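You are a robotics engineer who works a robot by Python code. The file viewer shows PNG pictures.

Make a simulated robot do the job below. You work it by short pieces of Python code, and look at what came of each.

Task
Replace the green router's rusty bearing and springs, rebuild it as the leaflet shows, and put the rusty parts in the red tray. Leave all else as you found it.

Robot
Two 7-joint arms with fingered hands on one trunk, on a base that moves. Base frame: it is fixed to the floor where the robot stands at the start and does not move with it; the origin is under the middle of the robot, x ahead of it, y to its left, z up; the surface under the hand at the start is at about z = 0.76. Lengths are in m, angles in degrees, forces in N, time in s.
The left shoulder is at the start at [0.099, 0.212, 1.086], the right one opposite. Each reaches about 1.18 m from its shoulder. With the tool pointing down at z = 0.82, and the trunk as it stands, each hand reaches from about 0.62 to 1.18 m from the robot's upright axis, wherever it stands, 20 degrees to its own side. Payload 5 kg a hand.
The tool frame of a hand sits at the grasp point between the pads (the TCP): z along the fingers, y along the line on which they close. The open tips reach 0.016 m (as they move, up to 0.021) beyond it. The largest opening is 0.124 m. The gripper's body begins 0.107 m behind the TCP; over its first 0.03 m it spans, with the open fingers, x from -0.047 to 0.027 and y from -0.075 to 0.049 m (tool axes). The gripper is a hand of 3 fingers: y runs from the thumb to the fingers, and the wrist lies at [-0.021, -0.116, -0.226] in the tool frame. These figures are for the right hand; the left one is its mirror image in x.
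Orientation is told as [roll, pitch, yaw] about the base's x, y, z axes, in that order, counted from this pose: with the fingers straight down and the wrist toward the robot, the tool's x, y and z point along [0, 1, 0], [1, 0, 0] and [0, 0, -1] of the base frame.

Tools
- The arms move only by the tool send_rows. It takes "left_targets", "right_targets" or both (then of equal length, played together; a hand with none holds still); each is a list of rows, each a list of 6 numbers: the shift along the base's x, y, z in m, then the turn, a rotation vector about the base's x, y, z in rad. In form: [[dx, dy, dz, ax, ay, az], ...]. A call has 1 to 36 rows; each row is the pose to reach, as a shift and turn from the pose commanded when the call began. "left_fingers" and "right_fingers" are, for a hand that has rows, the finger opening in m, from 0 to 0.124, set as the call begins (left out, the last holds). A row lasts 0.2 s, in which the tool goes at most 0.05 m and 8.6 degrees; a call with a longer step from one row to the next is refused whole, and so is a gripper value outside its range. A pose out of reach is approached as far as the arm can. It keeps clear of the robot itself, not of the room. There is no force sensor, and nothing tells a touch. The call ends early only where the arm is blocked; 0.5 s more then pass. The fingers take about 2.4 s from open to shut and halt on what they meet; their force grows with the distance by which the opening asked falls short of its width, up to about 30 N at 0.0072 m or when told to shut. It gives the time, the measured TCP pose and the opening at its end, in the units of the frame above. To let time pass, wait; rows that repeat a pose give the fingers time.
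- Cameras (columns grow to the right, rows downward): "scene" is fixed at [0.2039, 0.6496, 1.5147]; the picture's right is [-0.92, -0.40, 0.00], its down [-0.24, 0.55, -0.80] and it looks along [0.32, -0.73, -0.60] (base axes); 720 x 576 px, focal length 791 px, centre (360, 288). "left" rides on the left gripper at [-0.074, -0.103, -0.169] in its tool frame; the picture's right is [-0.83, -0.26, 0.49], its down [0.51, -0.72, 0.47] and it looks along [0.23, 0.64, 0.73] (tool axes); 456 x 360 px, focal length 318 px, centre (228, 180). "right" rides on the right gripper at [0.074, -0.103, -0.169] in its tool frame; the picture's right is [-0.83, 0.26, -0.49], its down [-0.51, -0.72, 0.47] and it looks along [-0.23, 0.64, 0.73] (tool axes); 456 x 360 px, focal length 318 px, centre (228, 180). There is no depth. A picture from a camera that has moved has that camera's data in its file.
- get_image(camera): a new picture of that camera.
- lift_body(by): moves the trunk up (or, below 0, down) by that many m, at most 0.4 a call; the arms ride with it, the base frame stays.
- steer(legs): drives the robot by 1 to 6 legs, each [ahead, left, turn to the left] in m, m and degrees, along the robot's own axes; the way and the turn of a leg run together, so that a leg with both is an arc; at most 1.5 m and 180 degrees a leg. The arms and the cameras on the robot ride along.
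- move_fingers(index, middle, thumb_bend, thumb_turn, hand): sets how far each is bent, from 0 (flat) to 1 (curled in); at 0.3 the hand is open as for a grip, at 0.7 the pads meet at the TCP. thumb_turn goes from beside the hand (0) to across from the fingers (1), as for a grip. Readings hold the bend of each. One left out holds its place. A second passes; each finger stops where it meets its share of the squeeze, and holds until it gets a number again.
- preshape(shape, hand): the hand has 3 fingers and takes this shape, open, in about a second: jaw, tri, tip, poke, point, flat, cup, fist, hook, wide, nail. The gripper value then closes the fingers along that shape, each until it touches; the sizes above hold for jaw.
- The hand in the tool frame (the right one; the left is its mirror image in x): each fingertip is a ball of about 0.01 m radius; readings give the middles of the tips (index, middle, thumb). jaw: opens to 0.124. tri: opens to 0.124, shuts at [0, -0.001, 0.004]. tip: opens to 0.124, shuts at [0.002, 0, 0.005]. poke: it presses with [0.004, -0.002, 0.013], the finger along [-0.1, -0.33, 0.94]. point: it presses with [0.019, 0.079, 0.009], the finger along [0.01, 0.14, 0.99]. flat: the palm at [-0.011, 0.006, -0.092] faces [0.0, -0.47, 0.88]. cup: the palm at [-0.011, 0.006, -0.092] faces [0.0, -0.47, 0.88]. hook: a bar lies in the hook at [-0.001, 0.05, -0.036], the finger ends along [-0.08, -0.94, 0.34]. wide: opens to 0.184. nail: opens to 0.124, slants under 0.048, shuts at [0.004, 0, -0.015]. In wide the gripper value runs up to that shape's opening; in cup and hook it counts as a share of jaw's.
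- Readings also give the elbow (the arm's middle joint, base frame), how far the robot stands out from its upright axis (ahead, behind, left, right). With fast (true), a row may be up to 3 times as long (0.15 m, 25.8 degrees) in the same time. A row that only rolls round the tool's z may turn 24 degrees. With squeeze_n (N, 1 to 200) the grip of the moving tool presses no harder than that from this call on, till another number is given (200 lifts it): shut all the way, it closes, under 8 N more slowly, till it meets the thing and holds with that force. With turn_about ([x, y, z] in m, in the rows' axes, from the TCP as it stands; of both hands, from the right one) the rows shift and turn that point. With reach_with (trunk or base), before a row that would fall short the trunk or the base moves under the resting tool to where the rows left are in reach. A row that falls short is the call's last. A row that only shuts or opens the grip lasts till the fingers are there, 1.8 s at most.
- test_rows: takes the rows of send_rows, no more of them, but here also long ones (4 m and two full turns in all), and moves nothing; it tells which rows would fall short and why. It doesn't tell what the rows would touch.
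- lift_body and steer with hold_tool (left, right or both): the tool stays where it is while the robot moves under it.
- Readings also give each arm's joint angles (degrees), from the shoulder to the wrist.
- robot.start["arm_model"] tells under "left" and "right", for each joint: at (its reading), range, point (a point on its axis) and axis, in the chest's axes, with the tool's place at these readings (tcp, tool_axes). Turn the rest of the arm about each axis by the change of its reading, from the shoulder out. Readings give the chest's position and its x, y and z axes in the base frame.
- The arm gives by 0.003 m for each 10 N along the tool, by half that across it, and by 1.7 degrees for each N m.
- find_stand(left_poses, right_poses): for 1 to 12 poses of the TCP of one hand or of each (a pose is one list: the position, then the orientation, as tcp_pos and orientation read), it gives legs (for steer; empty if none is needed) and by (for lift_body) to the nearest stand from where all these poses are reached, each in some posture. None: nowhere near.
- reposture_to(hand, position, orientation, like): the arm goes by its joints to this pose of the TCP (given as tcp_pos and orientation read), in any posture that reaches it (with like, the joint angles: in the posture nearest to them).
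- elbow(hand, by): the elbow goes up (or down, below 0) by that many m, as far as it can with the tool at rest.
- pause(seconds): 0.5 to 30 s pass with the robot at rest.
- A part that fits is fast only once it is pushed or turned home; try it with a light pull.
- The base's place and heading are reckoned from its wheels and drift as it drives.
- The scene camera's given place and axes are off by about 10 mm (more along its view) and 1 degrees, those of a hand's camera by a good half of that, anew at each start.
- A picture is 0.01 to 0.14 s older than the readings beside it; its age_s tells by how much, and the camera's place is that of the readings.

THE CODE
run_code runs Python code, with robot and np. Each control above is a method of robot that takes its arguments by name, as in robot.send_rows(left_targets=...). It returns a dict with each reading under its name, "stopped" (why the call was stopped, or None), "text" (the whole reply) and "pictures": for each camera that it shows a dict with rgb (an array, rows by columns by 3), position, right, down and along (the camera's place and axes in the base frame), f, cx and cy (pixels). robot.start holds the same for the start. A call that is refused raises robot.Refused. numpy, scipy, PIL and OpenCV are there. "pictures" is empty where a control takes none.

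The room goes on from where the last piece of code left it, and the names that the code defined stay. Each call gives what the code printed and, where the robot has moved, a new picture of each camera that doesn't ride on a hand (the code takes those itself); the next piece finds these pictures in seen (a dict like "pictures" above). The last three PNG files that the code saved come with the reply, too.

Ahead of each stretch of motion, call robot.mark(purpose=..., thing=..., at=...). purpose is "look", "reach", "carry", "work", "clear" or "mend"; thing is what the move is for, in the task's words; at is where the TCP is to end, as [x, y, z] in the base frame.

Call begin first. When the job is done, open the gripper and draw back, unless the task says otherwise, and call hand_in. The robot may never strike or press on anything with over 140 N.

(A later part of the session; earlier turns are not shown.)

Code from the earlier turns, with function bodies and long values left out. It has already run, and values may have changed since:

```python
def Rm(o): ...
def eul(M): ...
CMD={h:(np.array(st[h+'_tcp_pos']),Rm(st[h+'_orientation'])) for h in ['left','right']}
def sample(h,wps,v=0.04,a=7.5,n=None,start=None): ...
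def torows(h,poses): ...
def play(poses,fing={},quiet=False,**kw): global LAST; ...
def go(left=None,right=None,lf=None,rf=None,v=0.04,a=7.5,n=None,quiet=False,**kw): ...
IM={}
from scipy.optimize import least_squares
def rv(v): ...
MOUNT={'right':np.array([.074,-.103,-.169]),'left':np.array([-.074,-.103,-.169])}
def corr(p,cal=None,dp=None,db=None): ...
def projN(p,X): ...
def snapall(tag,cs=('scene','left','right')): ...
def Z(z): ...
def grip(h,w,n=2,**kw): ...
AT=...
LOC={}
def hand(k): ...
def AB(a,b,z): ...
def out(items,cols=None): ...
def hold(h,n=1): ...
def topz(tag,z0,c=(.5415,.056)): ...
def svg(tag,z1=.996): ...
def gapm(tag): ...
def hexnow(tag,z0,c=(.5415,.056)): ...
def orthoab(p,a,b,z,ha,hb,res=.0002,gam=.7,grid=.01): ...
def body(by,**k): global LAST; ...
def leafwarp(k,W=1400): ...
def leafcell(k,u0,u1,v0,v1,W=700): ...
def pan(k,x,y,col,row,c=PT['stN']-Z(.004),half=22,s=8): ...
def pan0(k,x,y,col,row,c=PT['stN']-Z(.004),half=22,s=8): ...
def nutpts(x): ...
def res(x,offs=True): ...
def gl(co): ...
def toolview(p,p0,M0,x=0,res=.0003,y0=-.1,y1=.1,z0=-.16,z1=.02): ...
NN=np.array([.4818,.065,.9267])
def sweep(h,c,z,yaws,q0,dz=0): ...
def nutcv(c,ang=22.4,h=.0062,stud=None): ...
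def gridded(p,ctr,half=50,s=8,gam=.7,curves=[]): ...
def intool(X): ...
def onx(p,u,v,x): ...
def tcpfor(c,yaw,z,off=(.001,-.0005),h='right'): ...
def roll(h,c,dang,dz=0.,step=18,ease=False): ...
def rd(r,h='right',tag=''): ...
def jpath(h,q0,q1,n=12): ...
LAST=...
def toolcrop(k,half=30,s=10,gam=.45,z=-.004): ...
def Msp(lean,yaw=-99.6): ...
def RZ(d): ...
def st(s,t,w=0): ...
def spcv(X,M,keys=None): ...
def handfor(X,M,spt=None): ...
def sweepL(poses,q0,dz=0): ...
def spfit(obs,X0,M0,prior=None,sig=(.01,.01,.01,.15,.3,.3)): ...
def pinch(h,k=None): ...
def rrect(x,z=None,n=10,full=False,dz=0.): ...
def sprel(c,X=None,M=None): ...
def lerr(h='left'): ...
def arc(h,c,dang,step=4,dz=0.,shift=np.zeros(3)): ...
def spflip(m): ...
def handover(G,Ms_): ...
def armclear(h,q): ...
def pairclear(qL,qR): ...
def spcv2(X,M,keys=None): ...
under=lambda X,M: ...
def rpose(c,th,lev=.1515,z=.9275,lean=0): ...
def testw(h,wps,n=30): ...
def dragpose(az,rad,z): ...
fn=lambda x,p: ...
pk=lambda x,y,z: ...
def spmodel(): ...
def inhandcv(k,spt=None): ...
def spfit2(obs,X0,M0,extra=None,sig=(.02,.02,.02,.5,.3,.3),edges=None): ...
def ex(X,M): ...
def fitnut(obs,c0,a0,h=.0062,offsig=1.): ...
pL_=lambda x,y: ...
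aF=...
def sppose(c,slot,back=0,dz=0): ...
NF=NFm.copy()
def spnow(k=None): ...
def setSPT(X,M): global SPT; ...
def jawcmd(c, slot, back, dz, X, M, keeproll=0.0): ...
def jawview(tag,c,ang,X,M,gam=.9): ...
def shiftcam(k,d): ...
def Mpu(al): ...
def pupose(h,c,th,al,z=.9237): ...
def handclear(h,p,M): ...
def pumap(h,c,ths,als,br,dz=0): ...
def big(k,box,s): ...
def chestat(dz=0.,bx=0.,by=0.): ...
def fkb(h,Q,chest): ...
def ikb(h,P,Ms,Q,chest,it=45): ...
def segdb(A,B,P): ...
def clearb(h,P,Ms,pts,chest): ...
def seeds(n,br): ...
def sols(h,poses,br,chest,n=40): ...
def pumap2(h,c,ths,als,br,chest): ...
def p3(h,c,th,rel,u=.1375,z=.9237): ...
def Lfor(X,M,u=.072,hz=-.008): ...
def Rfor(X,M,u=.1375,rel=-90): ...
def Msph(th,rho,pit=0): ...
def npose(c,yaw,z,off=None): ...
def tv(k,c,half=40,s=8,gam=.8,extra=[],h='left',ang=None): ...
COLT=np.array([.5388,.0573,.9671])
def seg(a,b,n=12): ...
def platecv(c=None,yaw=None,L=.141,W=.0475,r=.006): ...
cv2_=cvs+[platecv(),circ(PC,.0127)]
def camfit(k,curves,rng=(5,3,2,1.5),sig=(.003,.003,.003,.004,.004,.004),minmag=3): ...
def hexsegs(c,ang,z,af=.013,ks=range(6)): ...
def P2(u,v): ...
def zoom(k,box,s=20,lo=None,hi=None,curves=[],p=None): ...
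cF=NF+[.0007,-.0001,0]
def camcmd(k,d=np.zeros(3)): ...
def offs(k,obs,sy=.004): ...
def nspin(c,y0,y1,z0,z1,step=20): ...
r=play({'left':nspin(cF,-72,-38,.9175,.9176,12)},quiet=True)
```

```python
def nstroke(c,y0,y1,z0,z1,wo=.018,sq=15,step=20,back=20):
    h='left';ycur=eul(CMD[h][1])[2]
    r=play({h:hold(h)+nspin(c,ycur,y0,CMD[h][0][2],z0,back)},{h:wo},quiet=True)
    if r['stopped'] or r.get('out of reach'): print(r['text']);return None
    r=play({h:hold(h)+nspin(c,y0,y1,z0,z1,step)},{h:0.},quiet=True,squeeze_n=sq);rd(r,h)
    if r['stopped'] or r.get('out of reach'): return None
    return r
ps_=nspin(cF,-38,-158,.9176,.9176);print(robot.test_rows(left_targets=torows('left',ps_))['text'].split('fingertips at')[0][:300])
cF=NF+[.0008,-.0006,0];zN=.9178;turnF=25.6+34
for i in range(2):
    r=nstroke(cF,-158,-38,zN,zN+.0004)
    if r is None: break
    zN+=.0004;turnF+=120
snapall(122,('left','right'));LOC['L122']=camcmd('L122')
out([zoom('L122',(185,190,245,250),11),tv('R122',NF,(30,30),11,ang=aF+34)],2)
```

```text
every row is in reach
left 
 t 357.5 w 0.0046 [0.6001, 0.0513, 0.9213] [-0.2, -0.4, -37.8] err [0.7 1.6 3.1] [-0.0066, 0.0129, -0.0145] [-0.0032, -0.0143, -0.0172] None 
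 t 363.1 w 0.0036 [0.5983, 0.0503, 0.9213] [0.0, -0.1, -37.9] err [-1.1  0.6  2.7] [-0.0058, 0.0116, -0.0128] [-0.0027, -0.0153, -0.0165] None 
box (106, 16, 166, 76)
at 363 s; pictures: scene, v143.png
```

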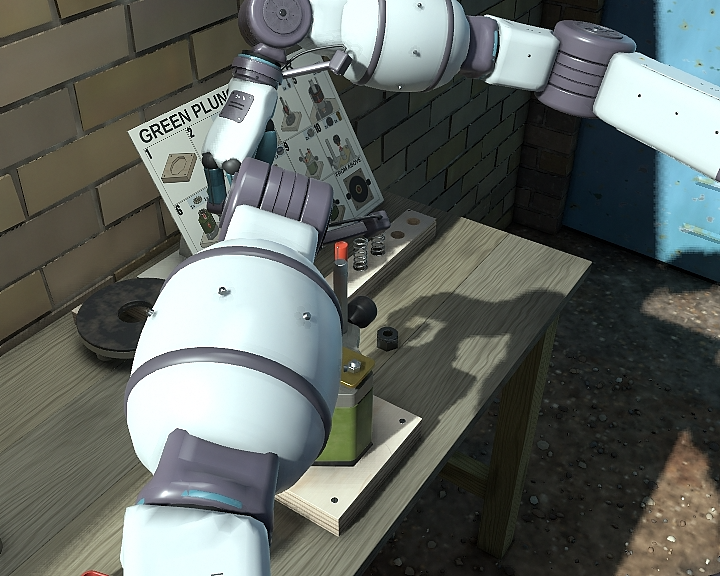

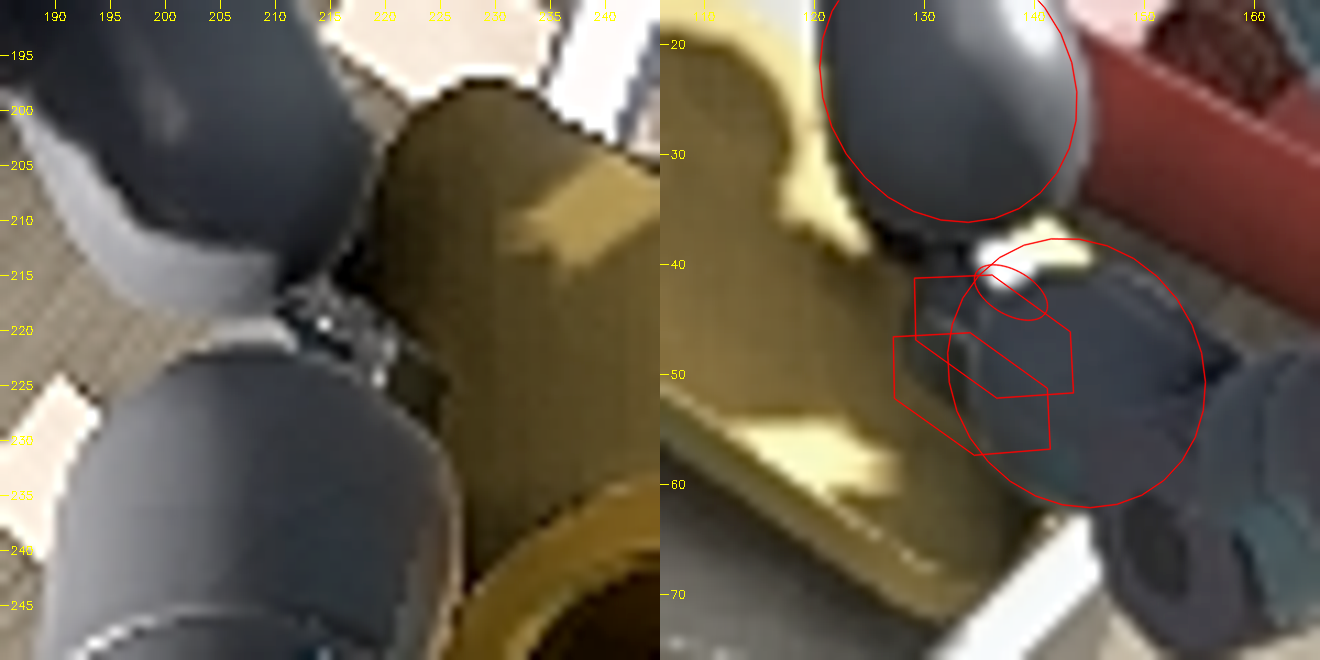

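```python
ERR={}
def nsp(c,y0,y1,z0,z1,e0,e1,step=20):
    n=max(1,int(np.ceil(abs(y1-y0)/step)));o=[]
    for i in range(1,n+1):
        s=i/n;p,M=npose(c,y0+(y1-y0)*s,z0+(z1-z0)*s);o.append((p-(e0*(1-s)+e1*s),M))
    return o
def nstroke(c,y0,y1,z0,z1,wo=.018,sq=15,step=20,back=20,g=.6):
    h='left';ycur=eul(CMD[h][1])[2];key=lambda y:(round(c[0],1),int(round(y/20)))
    e0=ERR.get(key(y0),np.zeros(3));e1=ERR.get(key(y1),np.zeros(3))
    ec=npose(c,ycur,z0)[0]-CMD[h][0]
    r=play({h:hold(h)+nsp(c,ycur,y0,z0,z0,ec,e0,back)},{h:wo},quiet=True)
    if r['stopped'] or r.get('out of reach'): print(r['text']);return None
    d0=np.array(r[h+'_tcp_pos'])-npose(c,y0,z0)[0];ERR[key(y0)]=e0+g*d0
    r=play({h:hold(h)+nsp(c,y0,y1,z0,z1,e0,e1,step)},{h:0.},quiet=True,squeeze_n=sq)
    d1=np.array(r[h+'_tcp_pos'])-npose(c,y1,z1)[0];ERR[key(y1)]=e1+g*d1
    print('t',r['clock'],'w',r[h+'_gripper_width'],'d0',(d0*1e3).round(1),'d1',(d1*1e3).round(1),r[h+'_fingertips'][0],r[h+'_fingertips'][2],'elb',r[h+'_elbow'][2],r['stopped'] or '',r.get('out of reach') or '')
    if r['stopped'] or r.get('out of reach'): return None
    return r
ERR[(.6,-2)]=np.array([0,0,.0025]);ERR[(.6,-8)]=np.array([0,0,.0015])
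cF=NF+[-.0002,.0004,0];zN=.9188
for i in range(2):
    r=nstroke(cF,-158,-38,zN,zN+.0004)
    if r is None: break
    zN+=.0004;turnF+=120
snapall(123,('left','right'));LOC['L123']=camcmd('L123')
out([zoom('L123',(185,190,245,250),11),tv('R123',NF,(30,30),11,ang=aF+34)],2);print(turnF)
```

```text
t 368.9 w 0.0045 d0 [-1.1 -0.9 -0.8] d1 [-0.6 -0.7  1.9] [-0.0051, 0.013, -0.0134] [-0.0034, -0.014, -0.0168] elb 1.0969  
t 374.5 w 0.006 d0 [-0.6  0.4  0.8] d1 [-0.5 -0.3  2.3] [-0.0048, 0.0132, -0.0138] [-0.0032, -0.0142, -0.0171] elb 1.1048  
box (104, 16, 164, 76)
539.6
at 374 s; pictures: scene, v144.png
```

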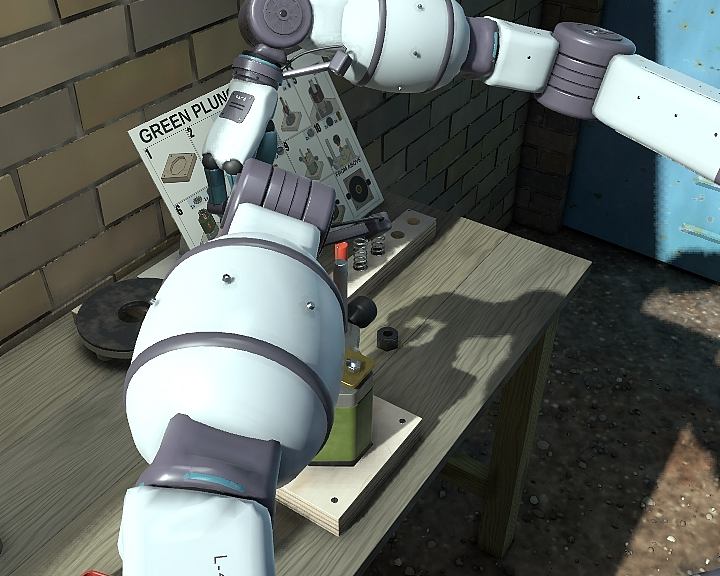

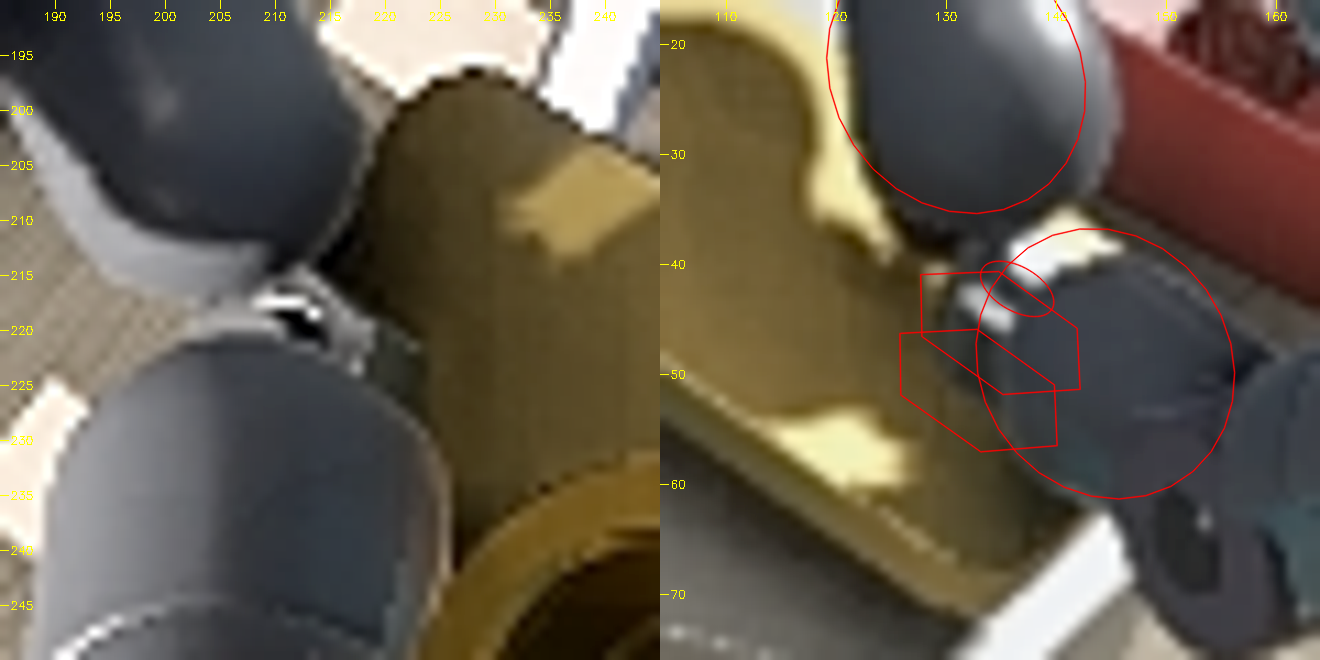

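```python
r=play({'left':hold('left')+nsp(cF,-38,-78,.9196,.9196,np.array([0,0,.002]),np.zeros(3))},{'left':.018},quiet=True);rd(r,'left')
snapall(124,('left','right'));LOC['L124']=camcmd('L124')
print(r['chest position'],r['left_joint angles'])
out([zoom('L124',(185,190,245,250),11,curves=nutcv(NF,aF+34,stud=.9312)),zoom('L124',(185,190,245,250),11)],2);out([big('L124',(0,0,456,360),2),big('R124',(0,0,456,360),2)],2)
```

```text
Traceback (most recent call last):
  File "code194", line 1, in <module>
    r=play({'left':hold('left')+nsp(cF,-38,-78,.9196,.9196,np.array([0,0,.002]),np.zeros(3))},{'left':.018},quiet=True);rd(r,'left')
  File "code4", line 40, in play
    r=robot.send_rows(**args); LAST=r
Refused: row 2 steps farther than a row can; nothing moved
at 374 s; pictures: scene
```

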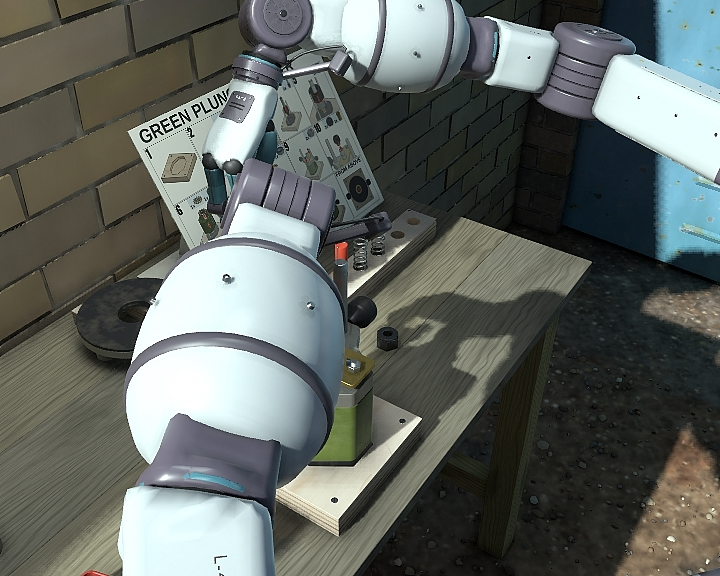

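```python
ec=npose(cF,-38,.9196)[0]-CMD['left'][0];print(ec)
r=play({'left':hold('left')+nsp(cF,-38,-78,.9196,.9196,ec,np.zeros(3),8.2)},{'left':.018},quiet=True);rd(r,'left')
snapall(124,('left','right'));LOC['L124']=camcmd('L124')
print(r['chest position'],r['left_joint angles'])
out([zoom('L124',(185,190,245,250),11,curves=nutcv(NF,aF+34,stud=.9312)),zoom('L124',(185,190,245,250),11)],2);out([big('L124',(0,0,456,360),2),big('R124',(0,0,456,360),2)],2)
```

```text
[-0.0004 -0.0004  0.0036]
 t 377.0 w 0.0191 [0.5978, 0.0481, 0.9197] [0.0, -0.3, -78.1] err [-1.8 -0.1  0.1] [-0.0045, 0.0196, -0.0144] [-0.0034, -0.0203, -0.0169] None 
[-0.0357, -0.0005, 1.089] [125.3, 44.9, -80.1, 104.6, 103.7, -63.6, -20.3]
at 377 s; pictures: scene, v145.png, v146.png
```

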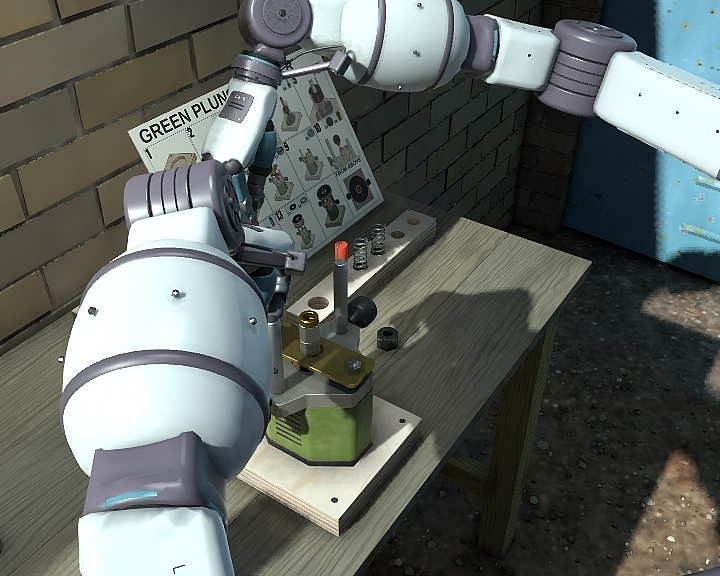

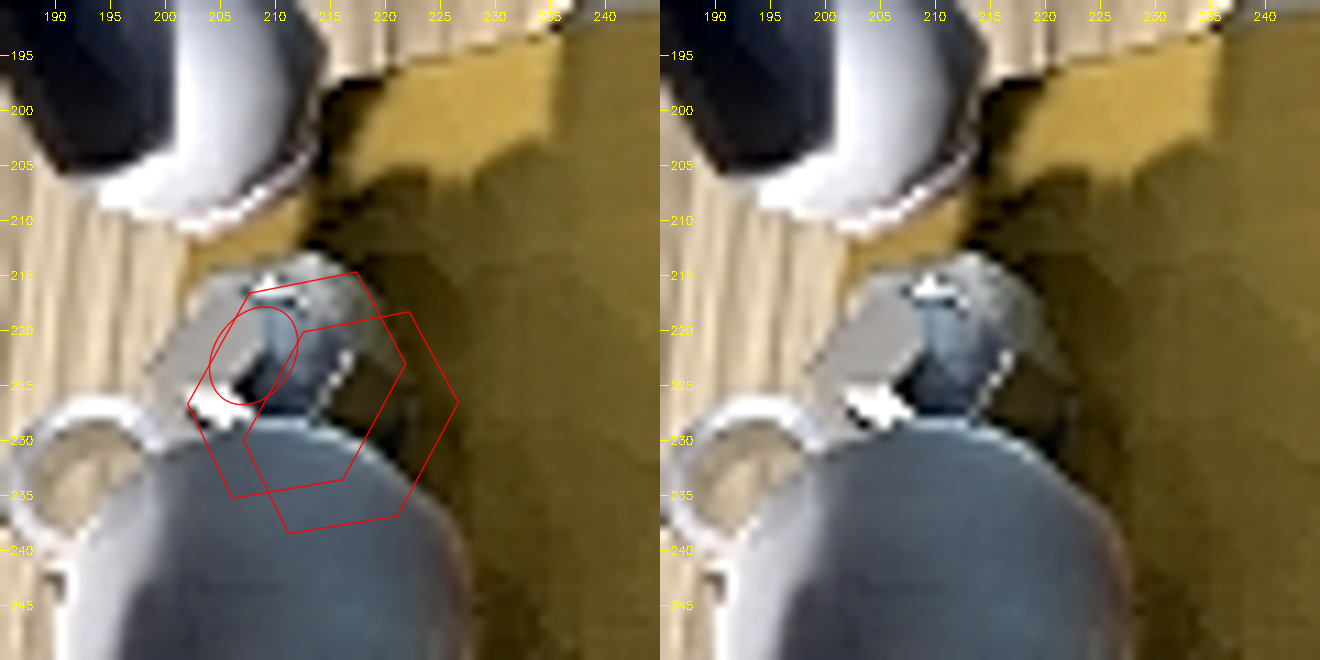

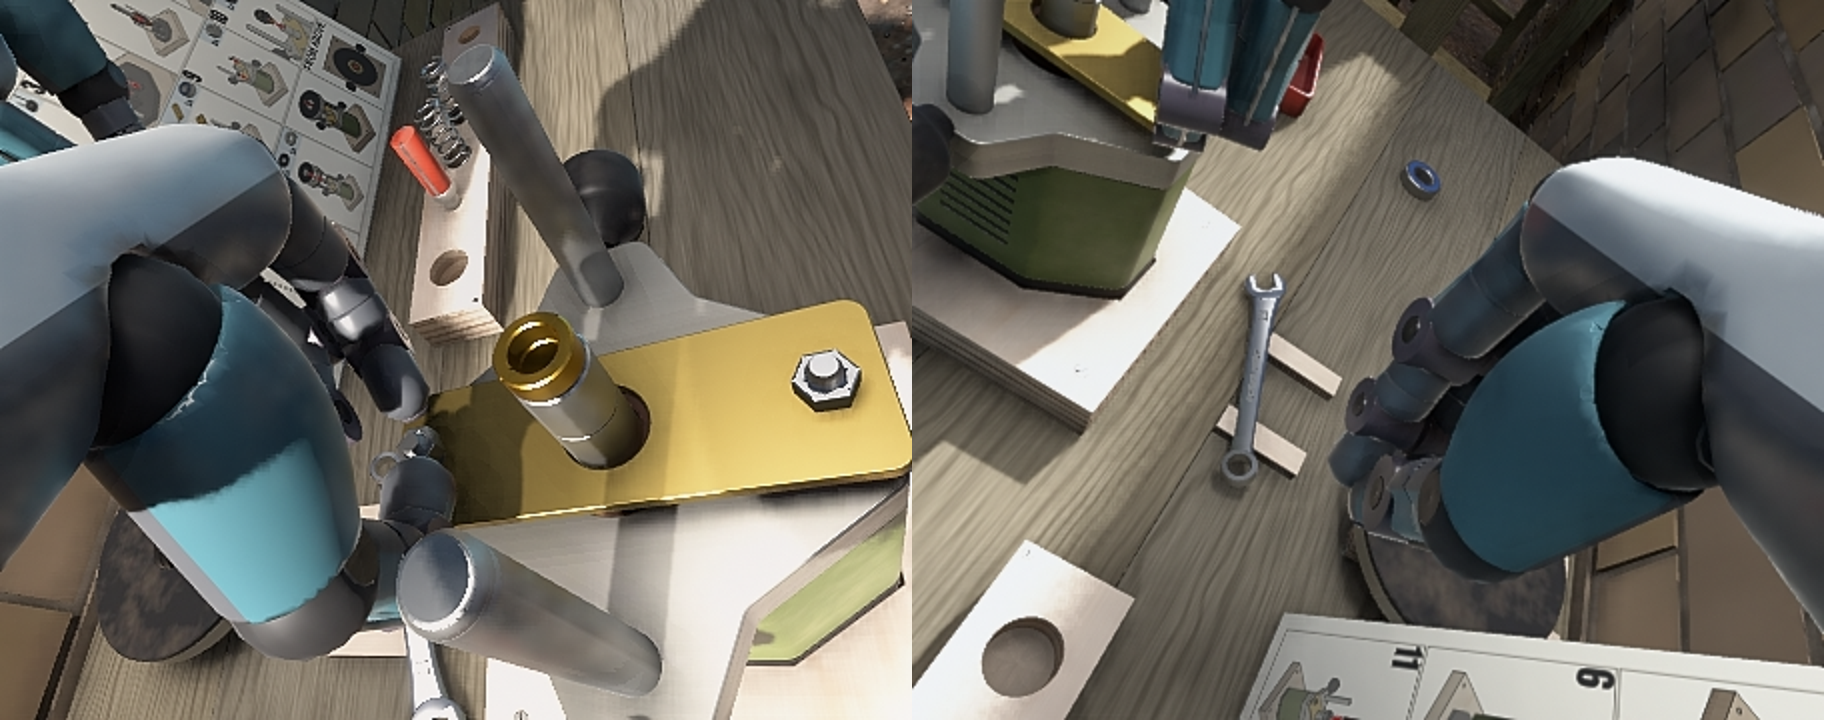

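```python
def nstroke(c,y0,y1,z0,z1,wo=.018,sq=12,step=20,back=20):
    h='left';ycur=eul(CMD[h][1])[2];z=np.zeros(3);ec=npose(c,ycur,z0)[0]-CMD[h][0]
    if abs(ycur-y0)>.5:
        r=play({h:hold(h)+nsp(c,ycur,y0,z0,z0,ec,z,back)},{h:wo},quiet=True)
        if r['stopped'] or r.get('out of reach'): print(r['text']);return None
    d0=np.array(LAST[h+'_tcp_pos'])-npose(c,y0,z0)[0]
    r=play({h:hold(h)+nsp(c,y0,y1,z0,z1,z,z,step)},{h:0.},quiet=True,squeeze_n=sq)
    d1=np.array(r[h+'_tcp_pos'])-npose(c,y1,z1)[0]
    print('t',r['clock'],'w',r[h+'_gripper_width'],'d0',(d0*1e3).round(1),'d1',(d1*1e3).round(1),r[h+'_fingertips'][0],r[h+'_fingertips'][2],r[h+'_orientation'],r['stopped'] or '',r.get('out of reach') or '')
    if r['stopped'] or r.get('out of reach'): return None
    return r
cF=NF+[.0006,0,0];ims=[]
for i in range(4):
    r=nstroke(cF,-158,-38,.9184,.9188)
    if r is None: break
    turnF+=120;snapall(125,('left','right'));ims+=[zoom('L125',(190,200,235,240),10),zoom('R125',(115,25,160,65),10)]
out(ims[::2]+ims[1::2],4);print(turnF)
```

```text
t 381.9 w 0.0068 d0 [-1.2  0.9  0.2] d1 [1.3 0.5 0.9] [-0.0063, 0.0126, -0.0138] [-0.0034, -0.0154, -0.0172] [-0.3, -0.1, -38.0]  
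t 387.3 w 0.0054 d0 [0.  0.4 1.3] d1 [0.1 1.  3.3] [-0.0057, 0.0134, -0.0134] [-0.0031, -0.0146, -0.0169] [-0.2, -0.3, -37.8]  
t 392.9 w 0.0056 d0 [-3.1 -0.6  2.4] d1 [ 0.8 -0.3  3.2] [-0.0054, 0.0114, -0.0132] [-0.0033, -0.0149, -0.0173] [-0.2, -0.1, -38.1]  
t 398.6 w 0.0059 d0 [-1.9  0.2  1.5] d1 [0.3 0.3 2.9] [-0.0064, 0.0125, -0.0146] [-0.0029, -0.0149, -0.0169] [-0.1, -0.3, -38.0]  
1019.6
at 399 s; pictures: scene, v147.png
```

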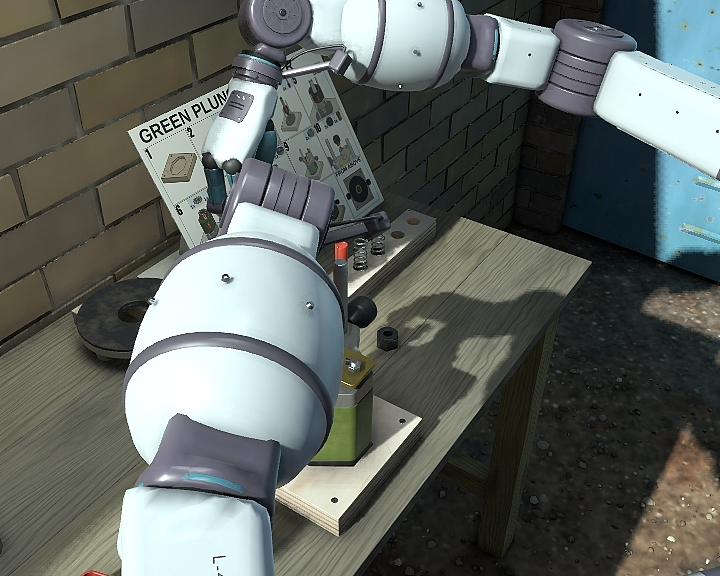

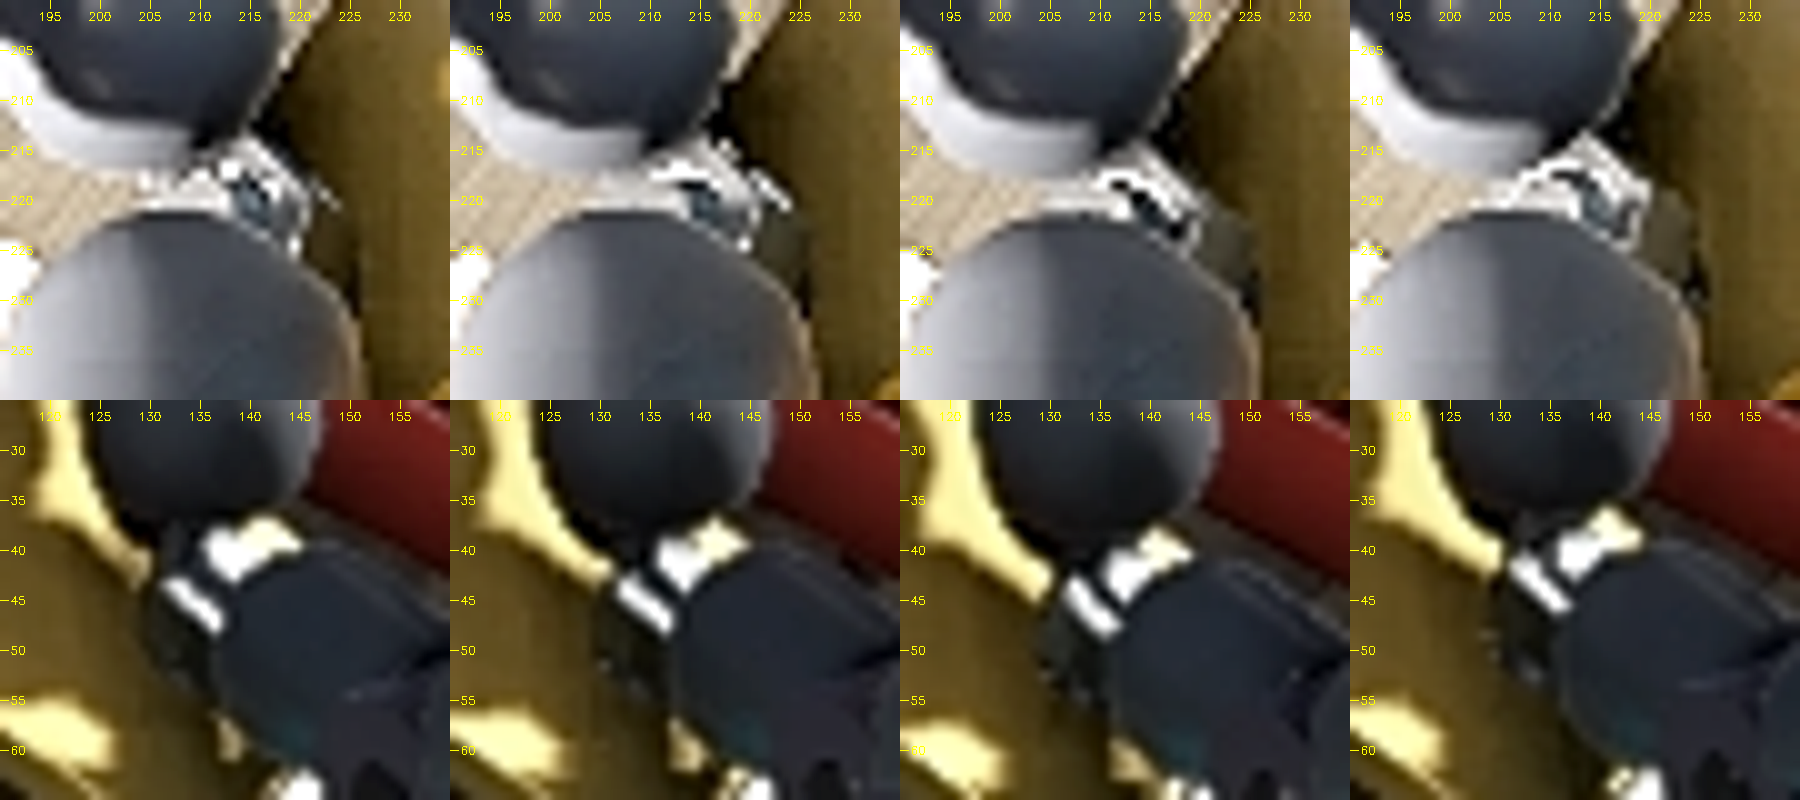

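```python
robot.mark(purpose='carry',thing='far plate nut',at=[.70,.20,.757])
print(LAST['left_tcp_pos'],CMD['left'][0])
r=go(left=[(CMD['left'][0]+Z(.008),None,.004)],quiet=True);rd(r,'left')
snapall(126,('left','right'))
out([zoom('L126',(185,195,245,250),11),zoom('R126',(110,10,170,65),11)],2)
```

```text
[0.5995, 0.0506, 0.9217] [0.5992 0.0503 0.9188]
 t 399.6 w 0.0049 [0.5998, 0.0519, 0.9246] [-0.1, -0.1, -37.9] err [ 0.6  1.6 -2.2] [-0.0058, 0.0121, -0.0129] [-0.0029, -0.0149, -0.0169] None
at 400 s; pictures: scene, v148.png
```

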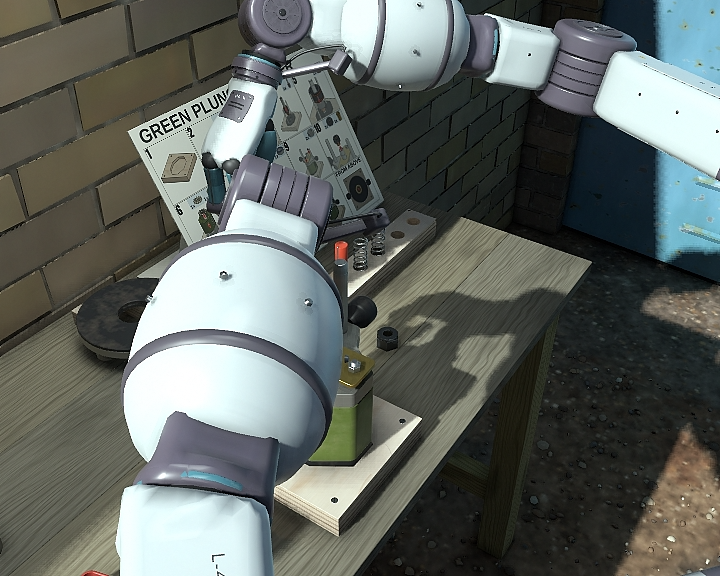

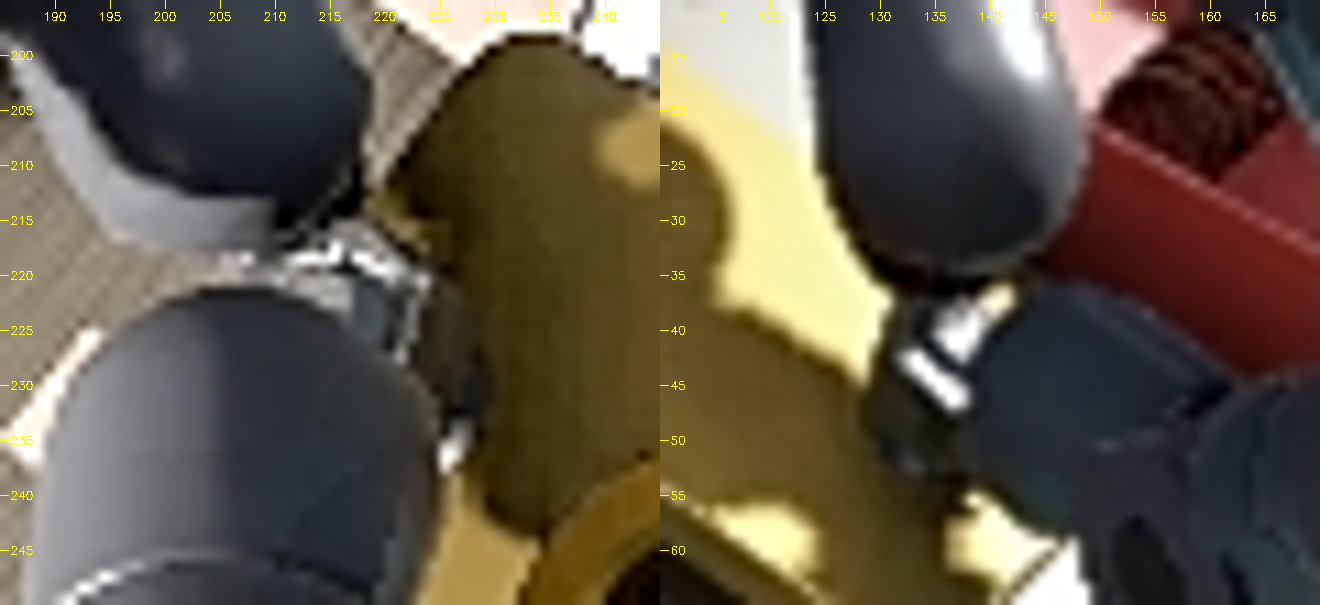

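```python
robot.mark(purpose='work',thing='far plate nut',at=[*npose(cF,-38,.922)[0]])
r=play({'left':hold('left')+[npose(cF,-45,.9225),npose(cF,-53,.9205)]+nsp(cF,-53,-158,.9205,.9205,np.zeros(3),np.zeros(3))},{'left':.018},quiet=True);rd(r,'left')
ims=[]
for i in range(2):
    r=nstroke(cF,-158,-38,.9205,.9235)
    if r is None: break
    turnF+=120;snapall(127+i,('left','right'));ims+=[zoom(f'L{127+i}',(190,200,235,240),10),zoom(f'R{127+i}',(115,25,160,65),10)]
out([zoom('L125',(190,200,235,240),10)]+ims[::2]+[zoom('R125',(115,25,160,65),10)]+ims[1::2],3);print(turnF)
```

```text
t 402.9 w 0.0192 [0.5967, 0.0444, 0.9223] [0.0, -0.1, -158.1] err [-0.9  0.9  1.8] [-0.0048, 0.0194, -0.0146] [-0.0032, -0.0199, -0.0176] None 
t 405.5 w 0.004 d0 [-0.9  0.9  1.8] d1 [-0.4  1.4  1.1] [-0.0062, 0.0133, -0.0137] [-0.0026, -0.0142, -0.016] [-0.4, 0.0, -37.9]  
t 411.1 w 0.0044 d0 [-0.2  0.1  2. ] d1 [0.1 1.1 0.2] [-0.0063, 0.013, -0.0136] [-0.0033, -0.0139, -0.0163] [-0.3, 0.0, -37.5]  
1259.6
at 411 s; pictures: scene, v149.png
```

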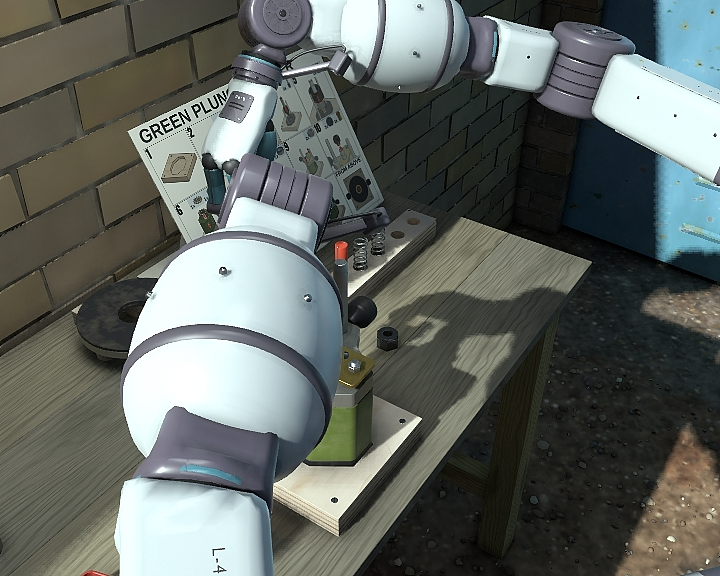

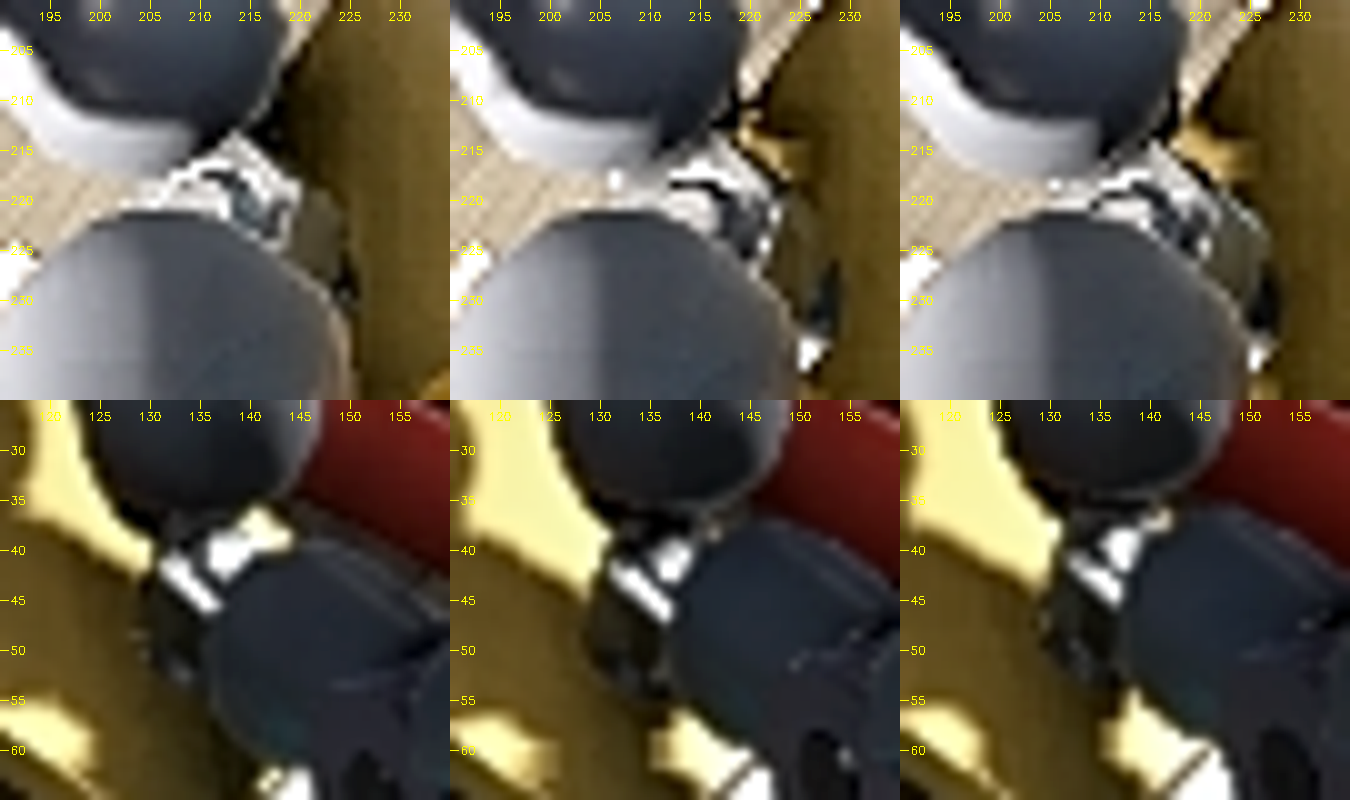

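```python
ims=[]
for i in range(3):
    r=nstroke(cF,-158,-38,.9195+.0003*i,.922+.0003*i)
    if r is None: break
    turnF+=120;snapall(129+i,('left','right'));ims+=[zoom(f'L{129+i}',(190,200,235,240),10),zoom(f'R{129+i}',(115,25,160,65),10)]
out(ims[::2]+ims[1::2],3);print(turnF)
```

```text
t 416.4 w 0.0059 d0 [-0.4  0.6  1.5] d1 [-0.7  1.4  1.6] [-0.0061, 0.0134, -0.0142] [-0.0038, -0.0143, -0.0166] [-0.4, 0.1, -37.8]  
t 422.2 w 0.0059 d0 [-1.6  0.8  1.8] d1 [-0.2  0.4  2.5] [-0.0061, 0.0128, -0.0138] [-0.0031, -0.0142, -0.0172] [-0.1, -0.2, -37.8]  
t 427.7 w 0.0067 d0 [-1.9  0.6  1.4] d1 [-0.5  0.6  2.6] [-0.0056, 0.0132, -0.0143] [-0.0043, -0.0141, -0.0171] [-0.2, 0.1, -37.8]  
1619.6
at 428 s; pictures: scene, v150.png
```

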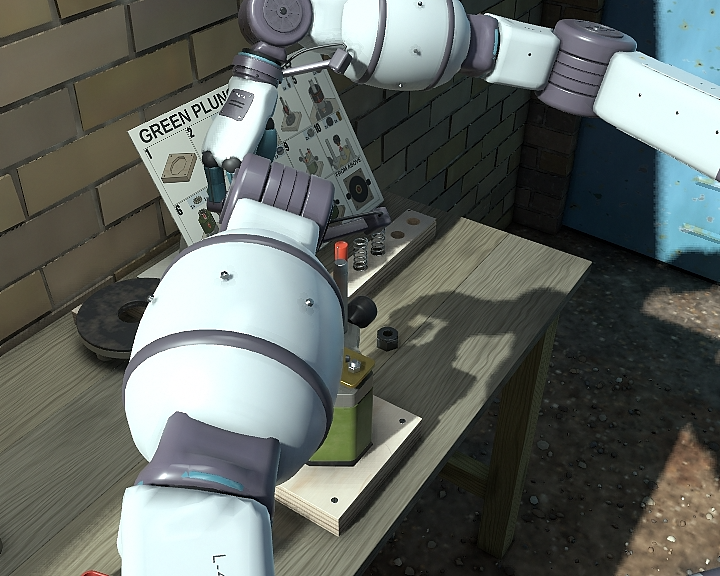

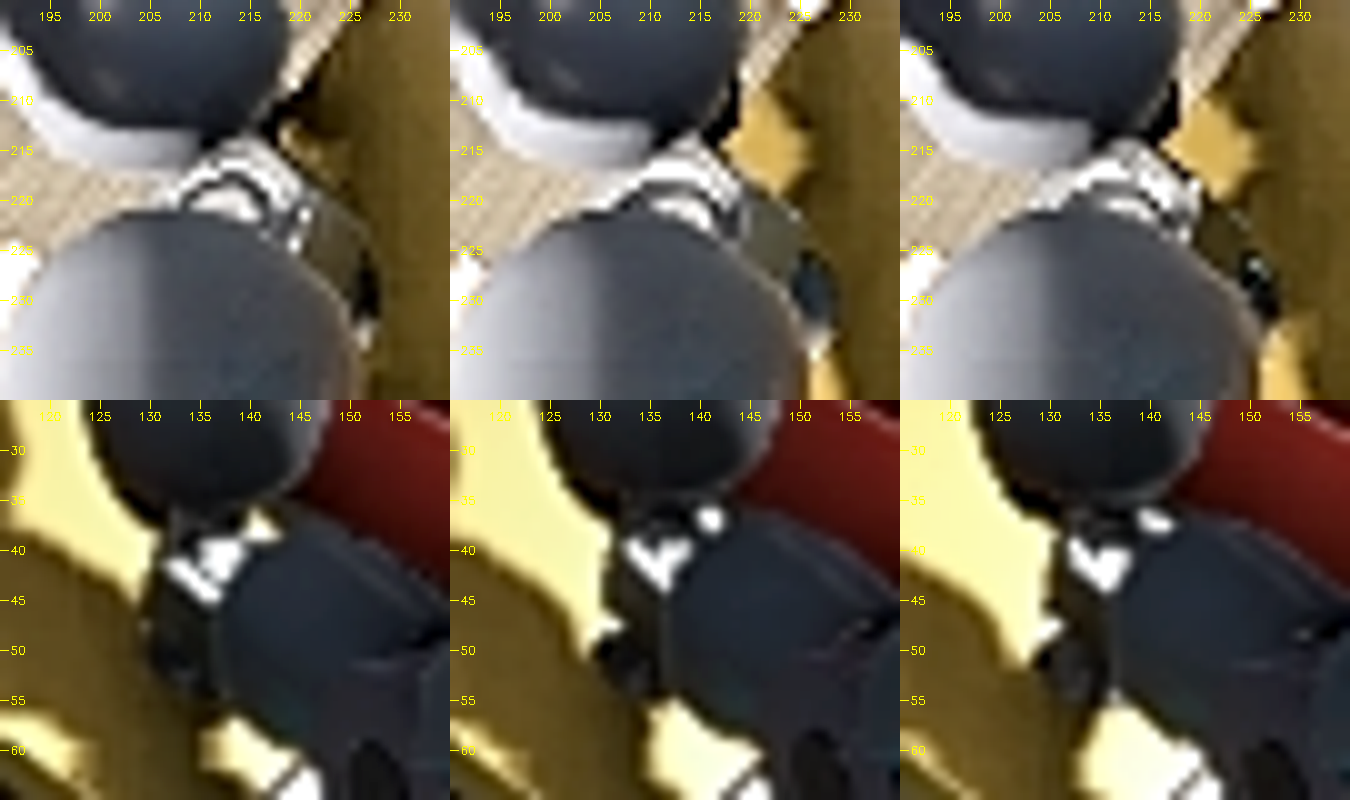

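```python
robot.mark(purpose='carry',thing='far plate nut',at=[.70,.20,.757])
r=go(left=[(CMD['left'][0]+Z(.006),None,.004)],quiet=True);rd(r,'left')
snapall(132,('left','right'))
out([zoom('L132',(185,195,245,250),11),zoom('R132',(110,10,170,65),11)],2)
```

```text
t 428.5 w 0.0068 [0.5984, 0.0501, 0.9279] [0.1, 0.0, -37.9] err [-0.8 -0.2 -0.7] [-0.0056, 0.0132, -0.0143] [-0.0031, -0.0148, -0.0173] None
at 429 s; pictures: scene, v151.png
```

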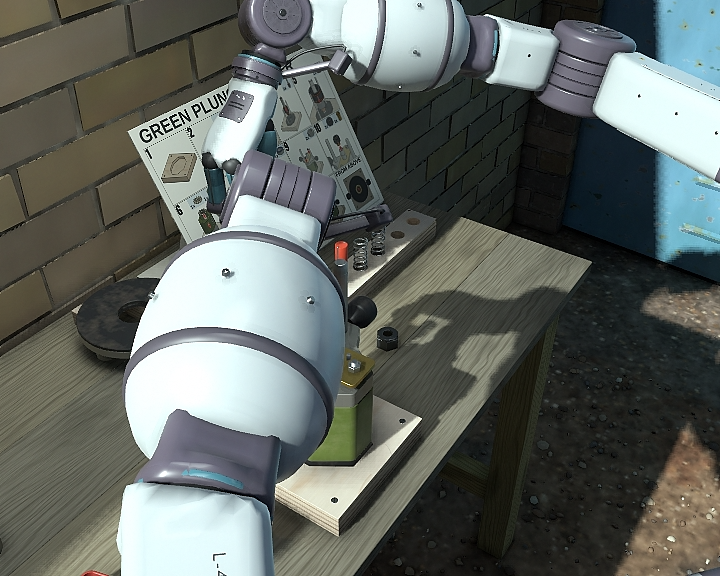

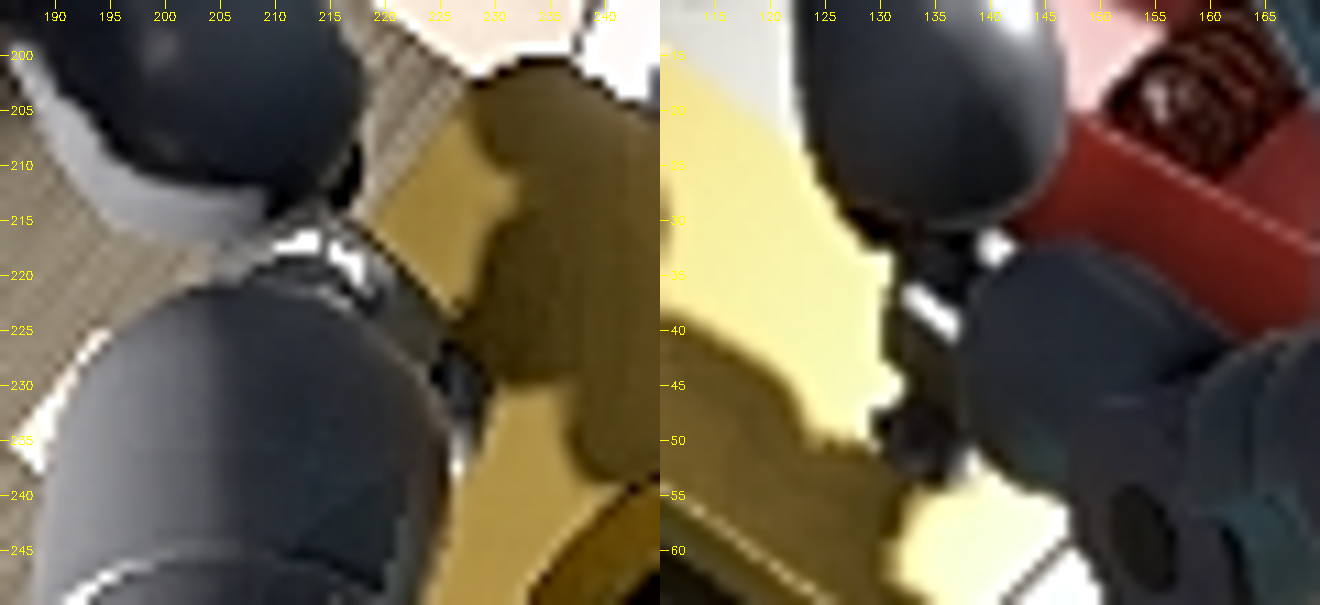

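```python
PN1=AB(.665,.335,.761);yN1=-62
p0=CMD['left'][0];pe,Me=npose(PN1,yN1,.7575)
robot.mark(purpose='carry',thing='far plate nut',at=[*pe])
wl=[(p0+Z(.014),None,.012),(p0+[.04,0,.02],Rm([0,0,-42])),(np.array([.69,.12,.925]),Rm([0,0,-52])),(pe+[0,-.01,.06],Me),(pe+Z(.012),Me),(pe,Me,.008)]
ps=testw('left',wl,n=len(sample('left',wl)))
r=play({'left':ps},quiet=True);rd(r,'left')
snapall(133,('left','scene'))
out([zoom('L133',(185,195,245,250),11),big('L133',(0,0,456,360),2)],2)
```

```text
every row is in reach
left 
 t 432.1 w 0.0068 [0.7168, 0.2141, 0.7608] [0.2, 0.0, -62.0] err [-1.1  1.9  3.3] [-0.0075, 0.0124, -0.0152] [-0.0032, -0.0155, -0.0164] None
at 432 s; pictures: scene, v152.png
```

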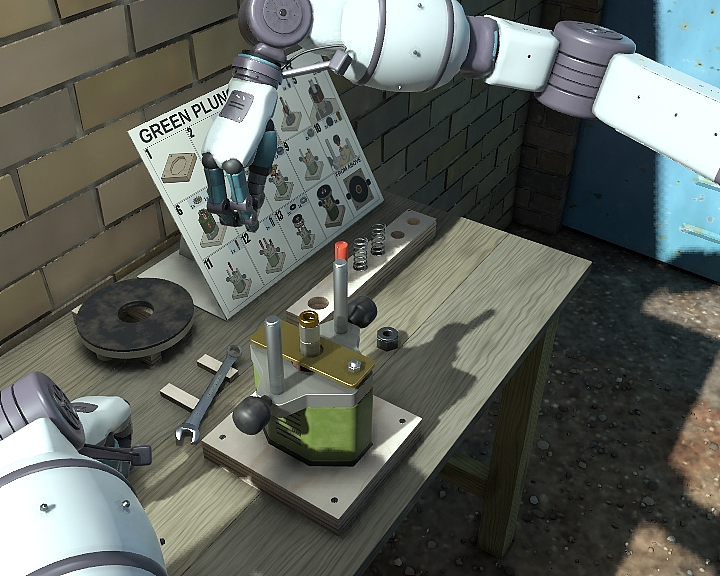

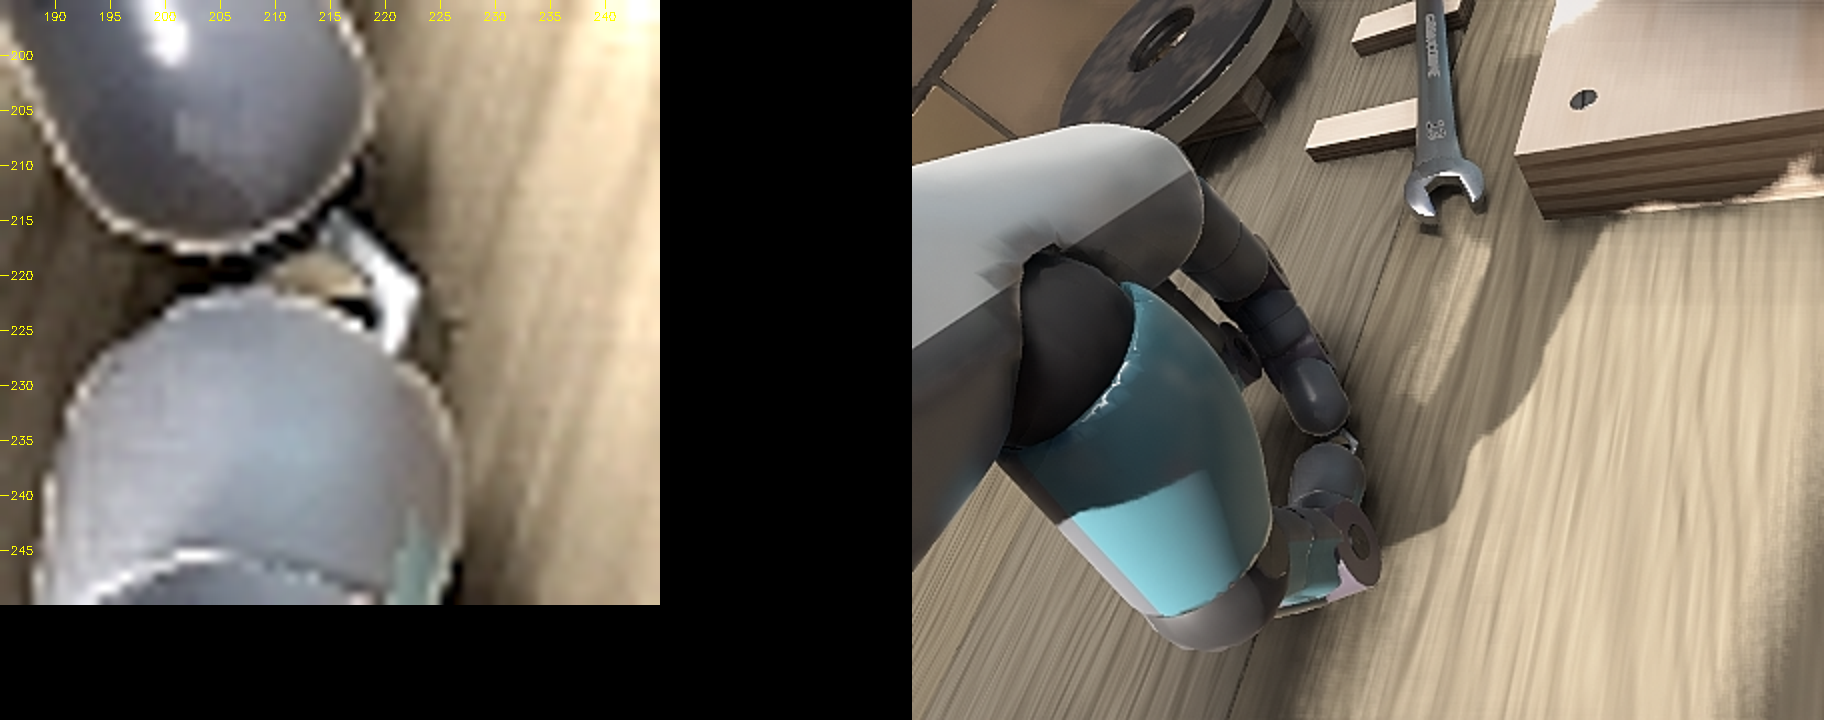

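```python
robot.mark(purpose='clear',thing='far plate nut',at=[*(pe+Z(.03))])
N1REL=(CMD['left'][0].copy(),CMD['left'][1].copy())
r=play({'left':[(pe+Z(.001),Me)]+[(pe+Z(.001),Me)]+sample('left',[(pe+[0,0,.03],Me,.015)])},{'left':.024},quiet=True);rd(r,'left')
snapall(134,('left','right'))
out([zoom('L134',(195,195,265,265),10),big('R134',(0,0,456,360),2)],2)
```

```text
t 433.8 w 0.0243 [0.718, 0.2133, 0.7915] [0.2, 0.0, -62.0] err [0.1 1.1 4. ] [-0.0052, 0.0217, -0.0155] [-0.0031, -0.0227, -0.0158] None
at 434 s; pictures: scene, v153.png
```

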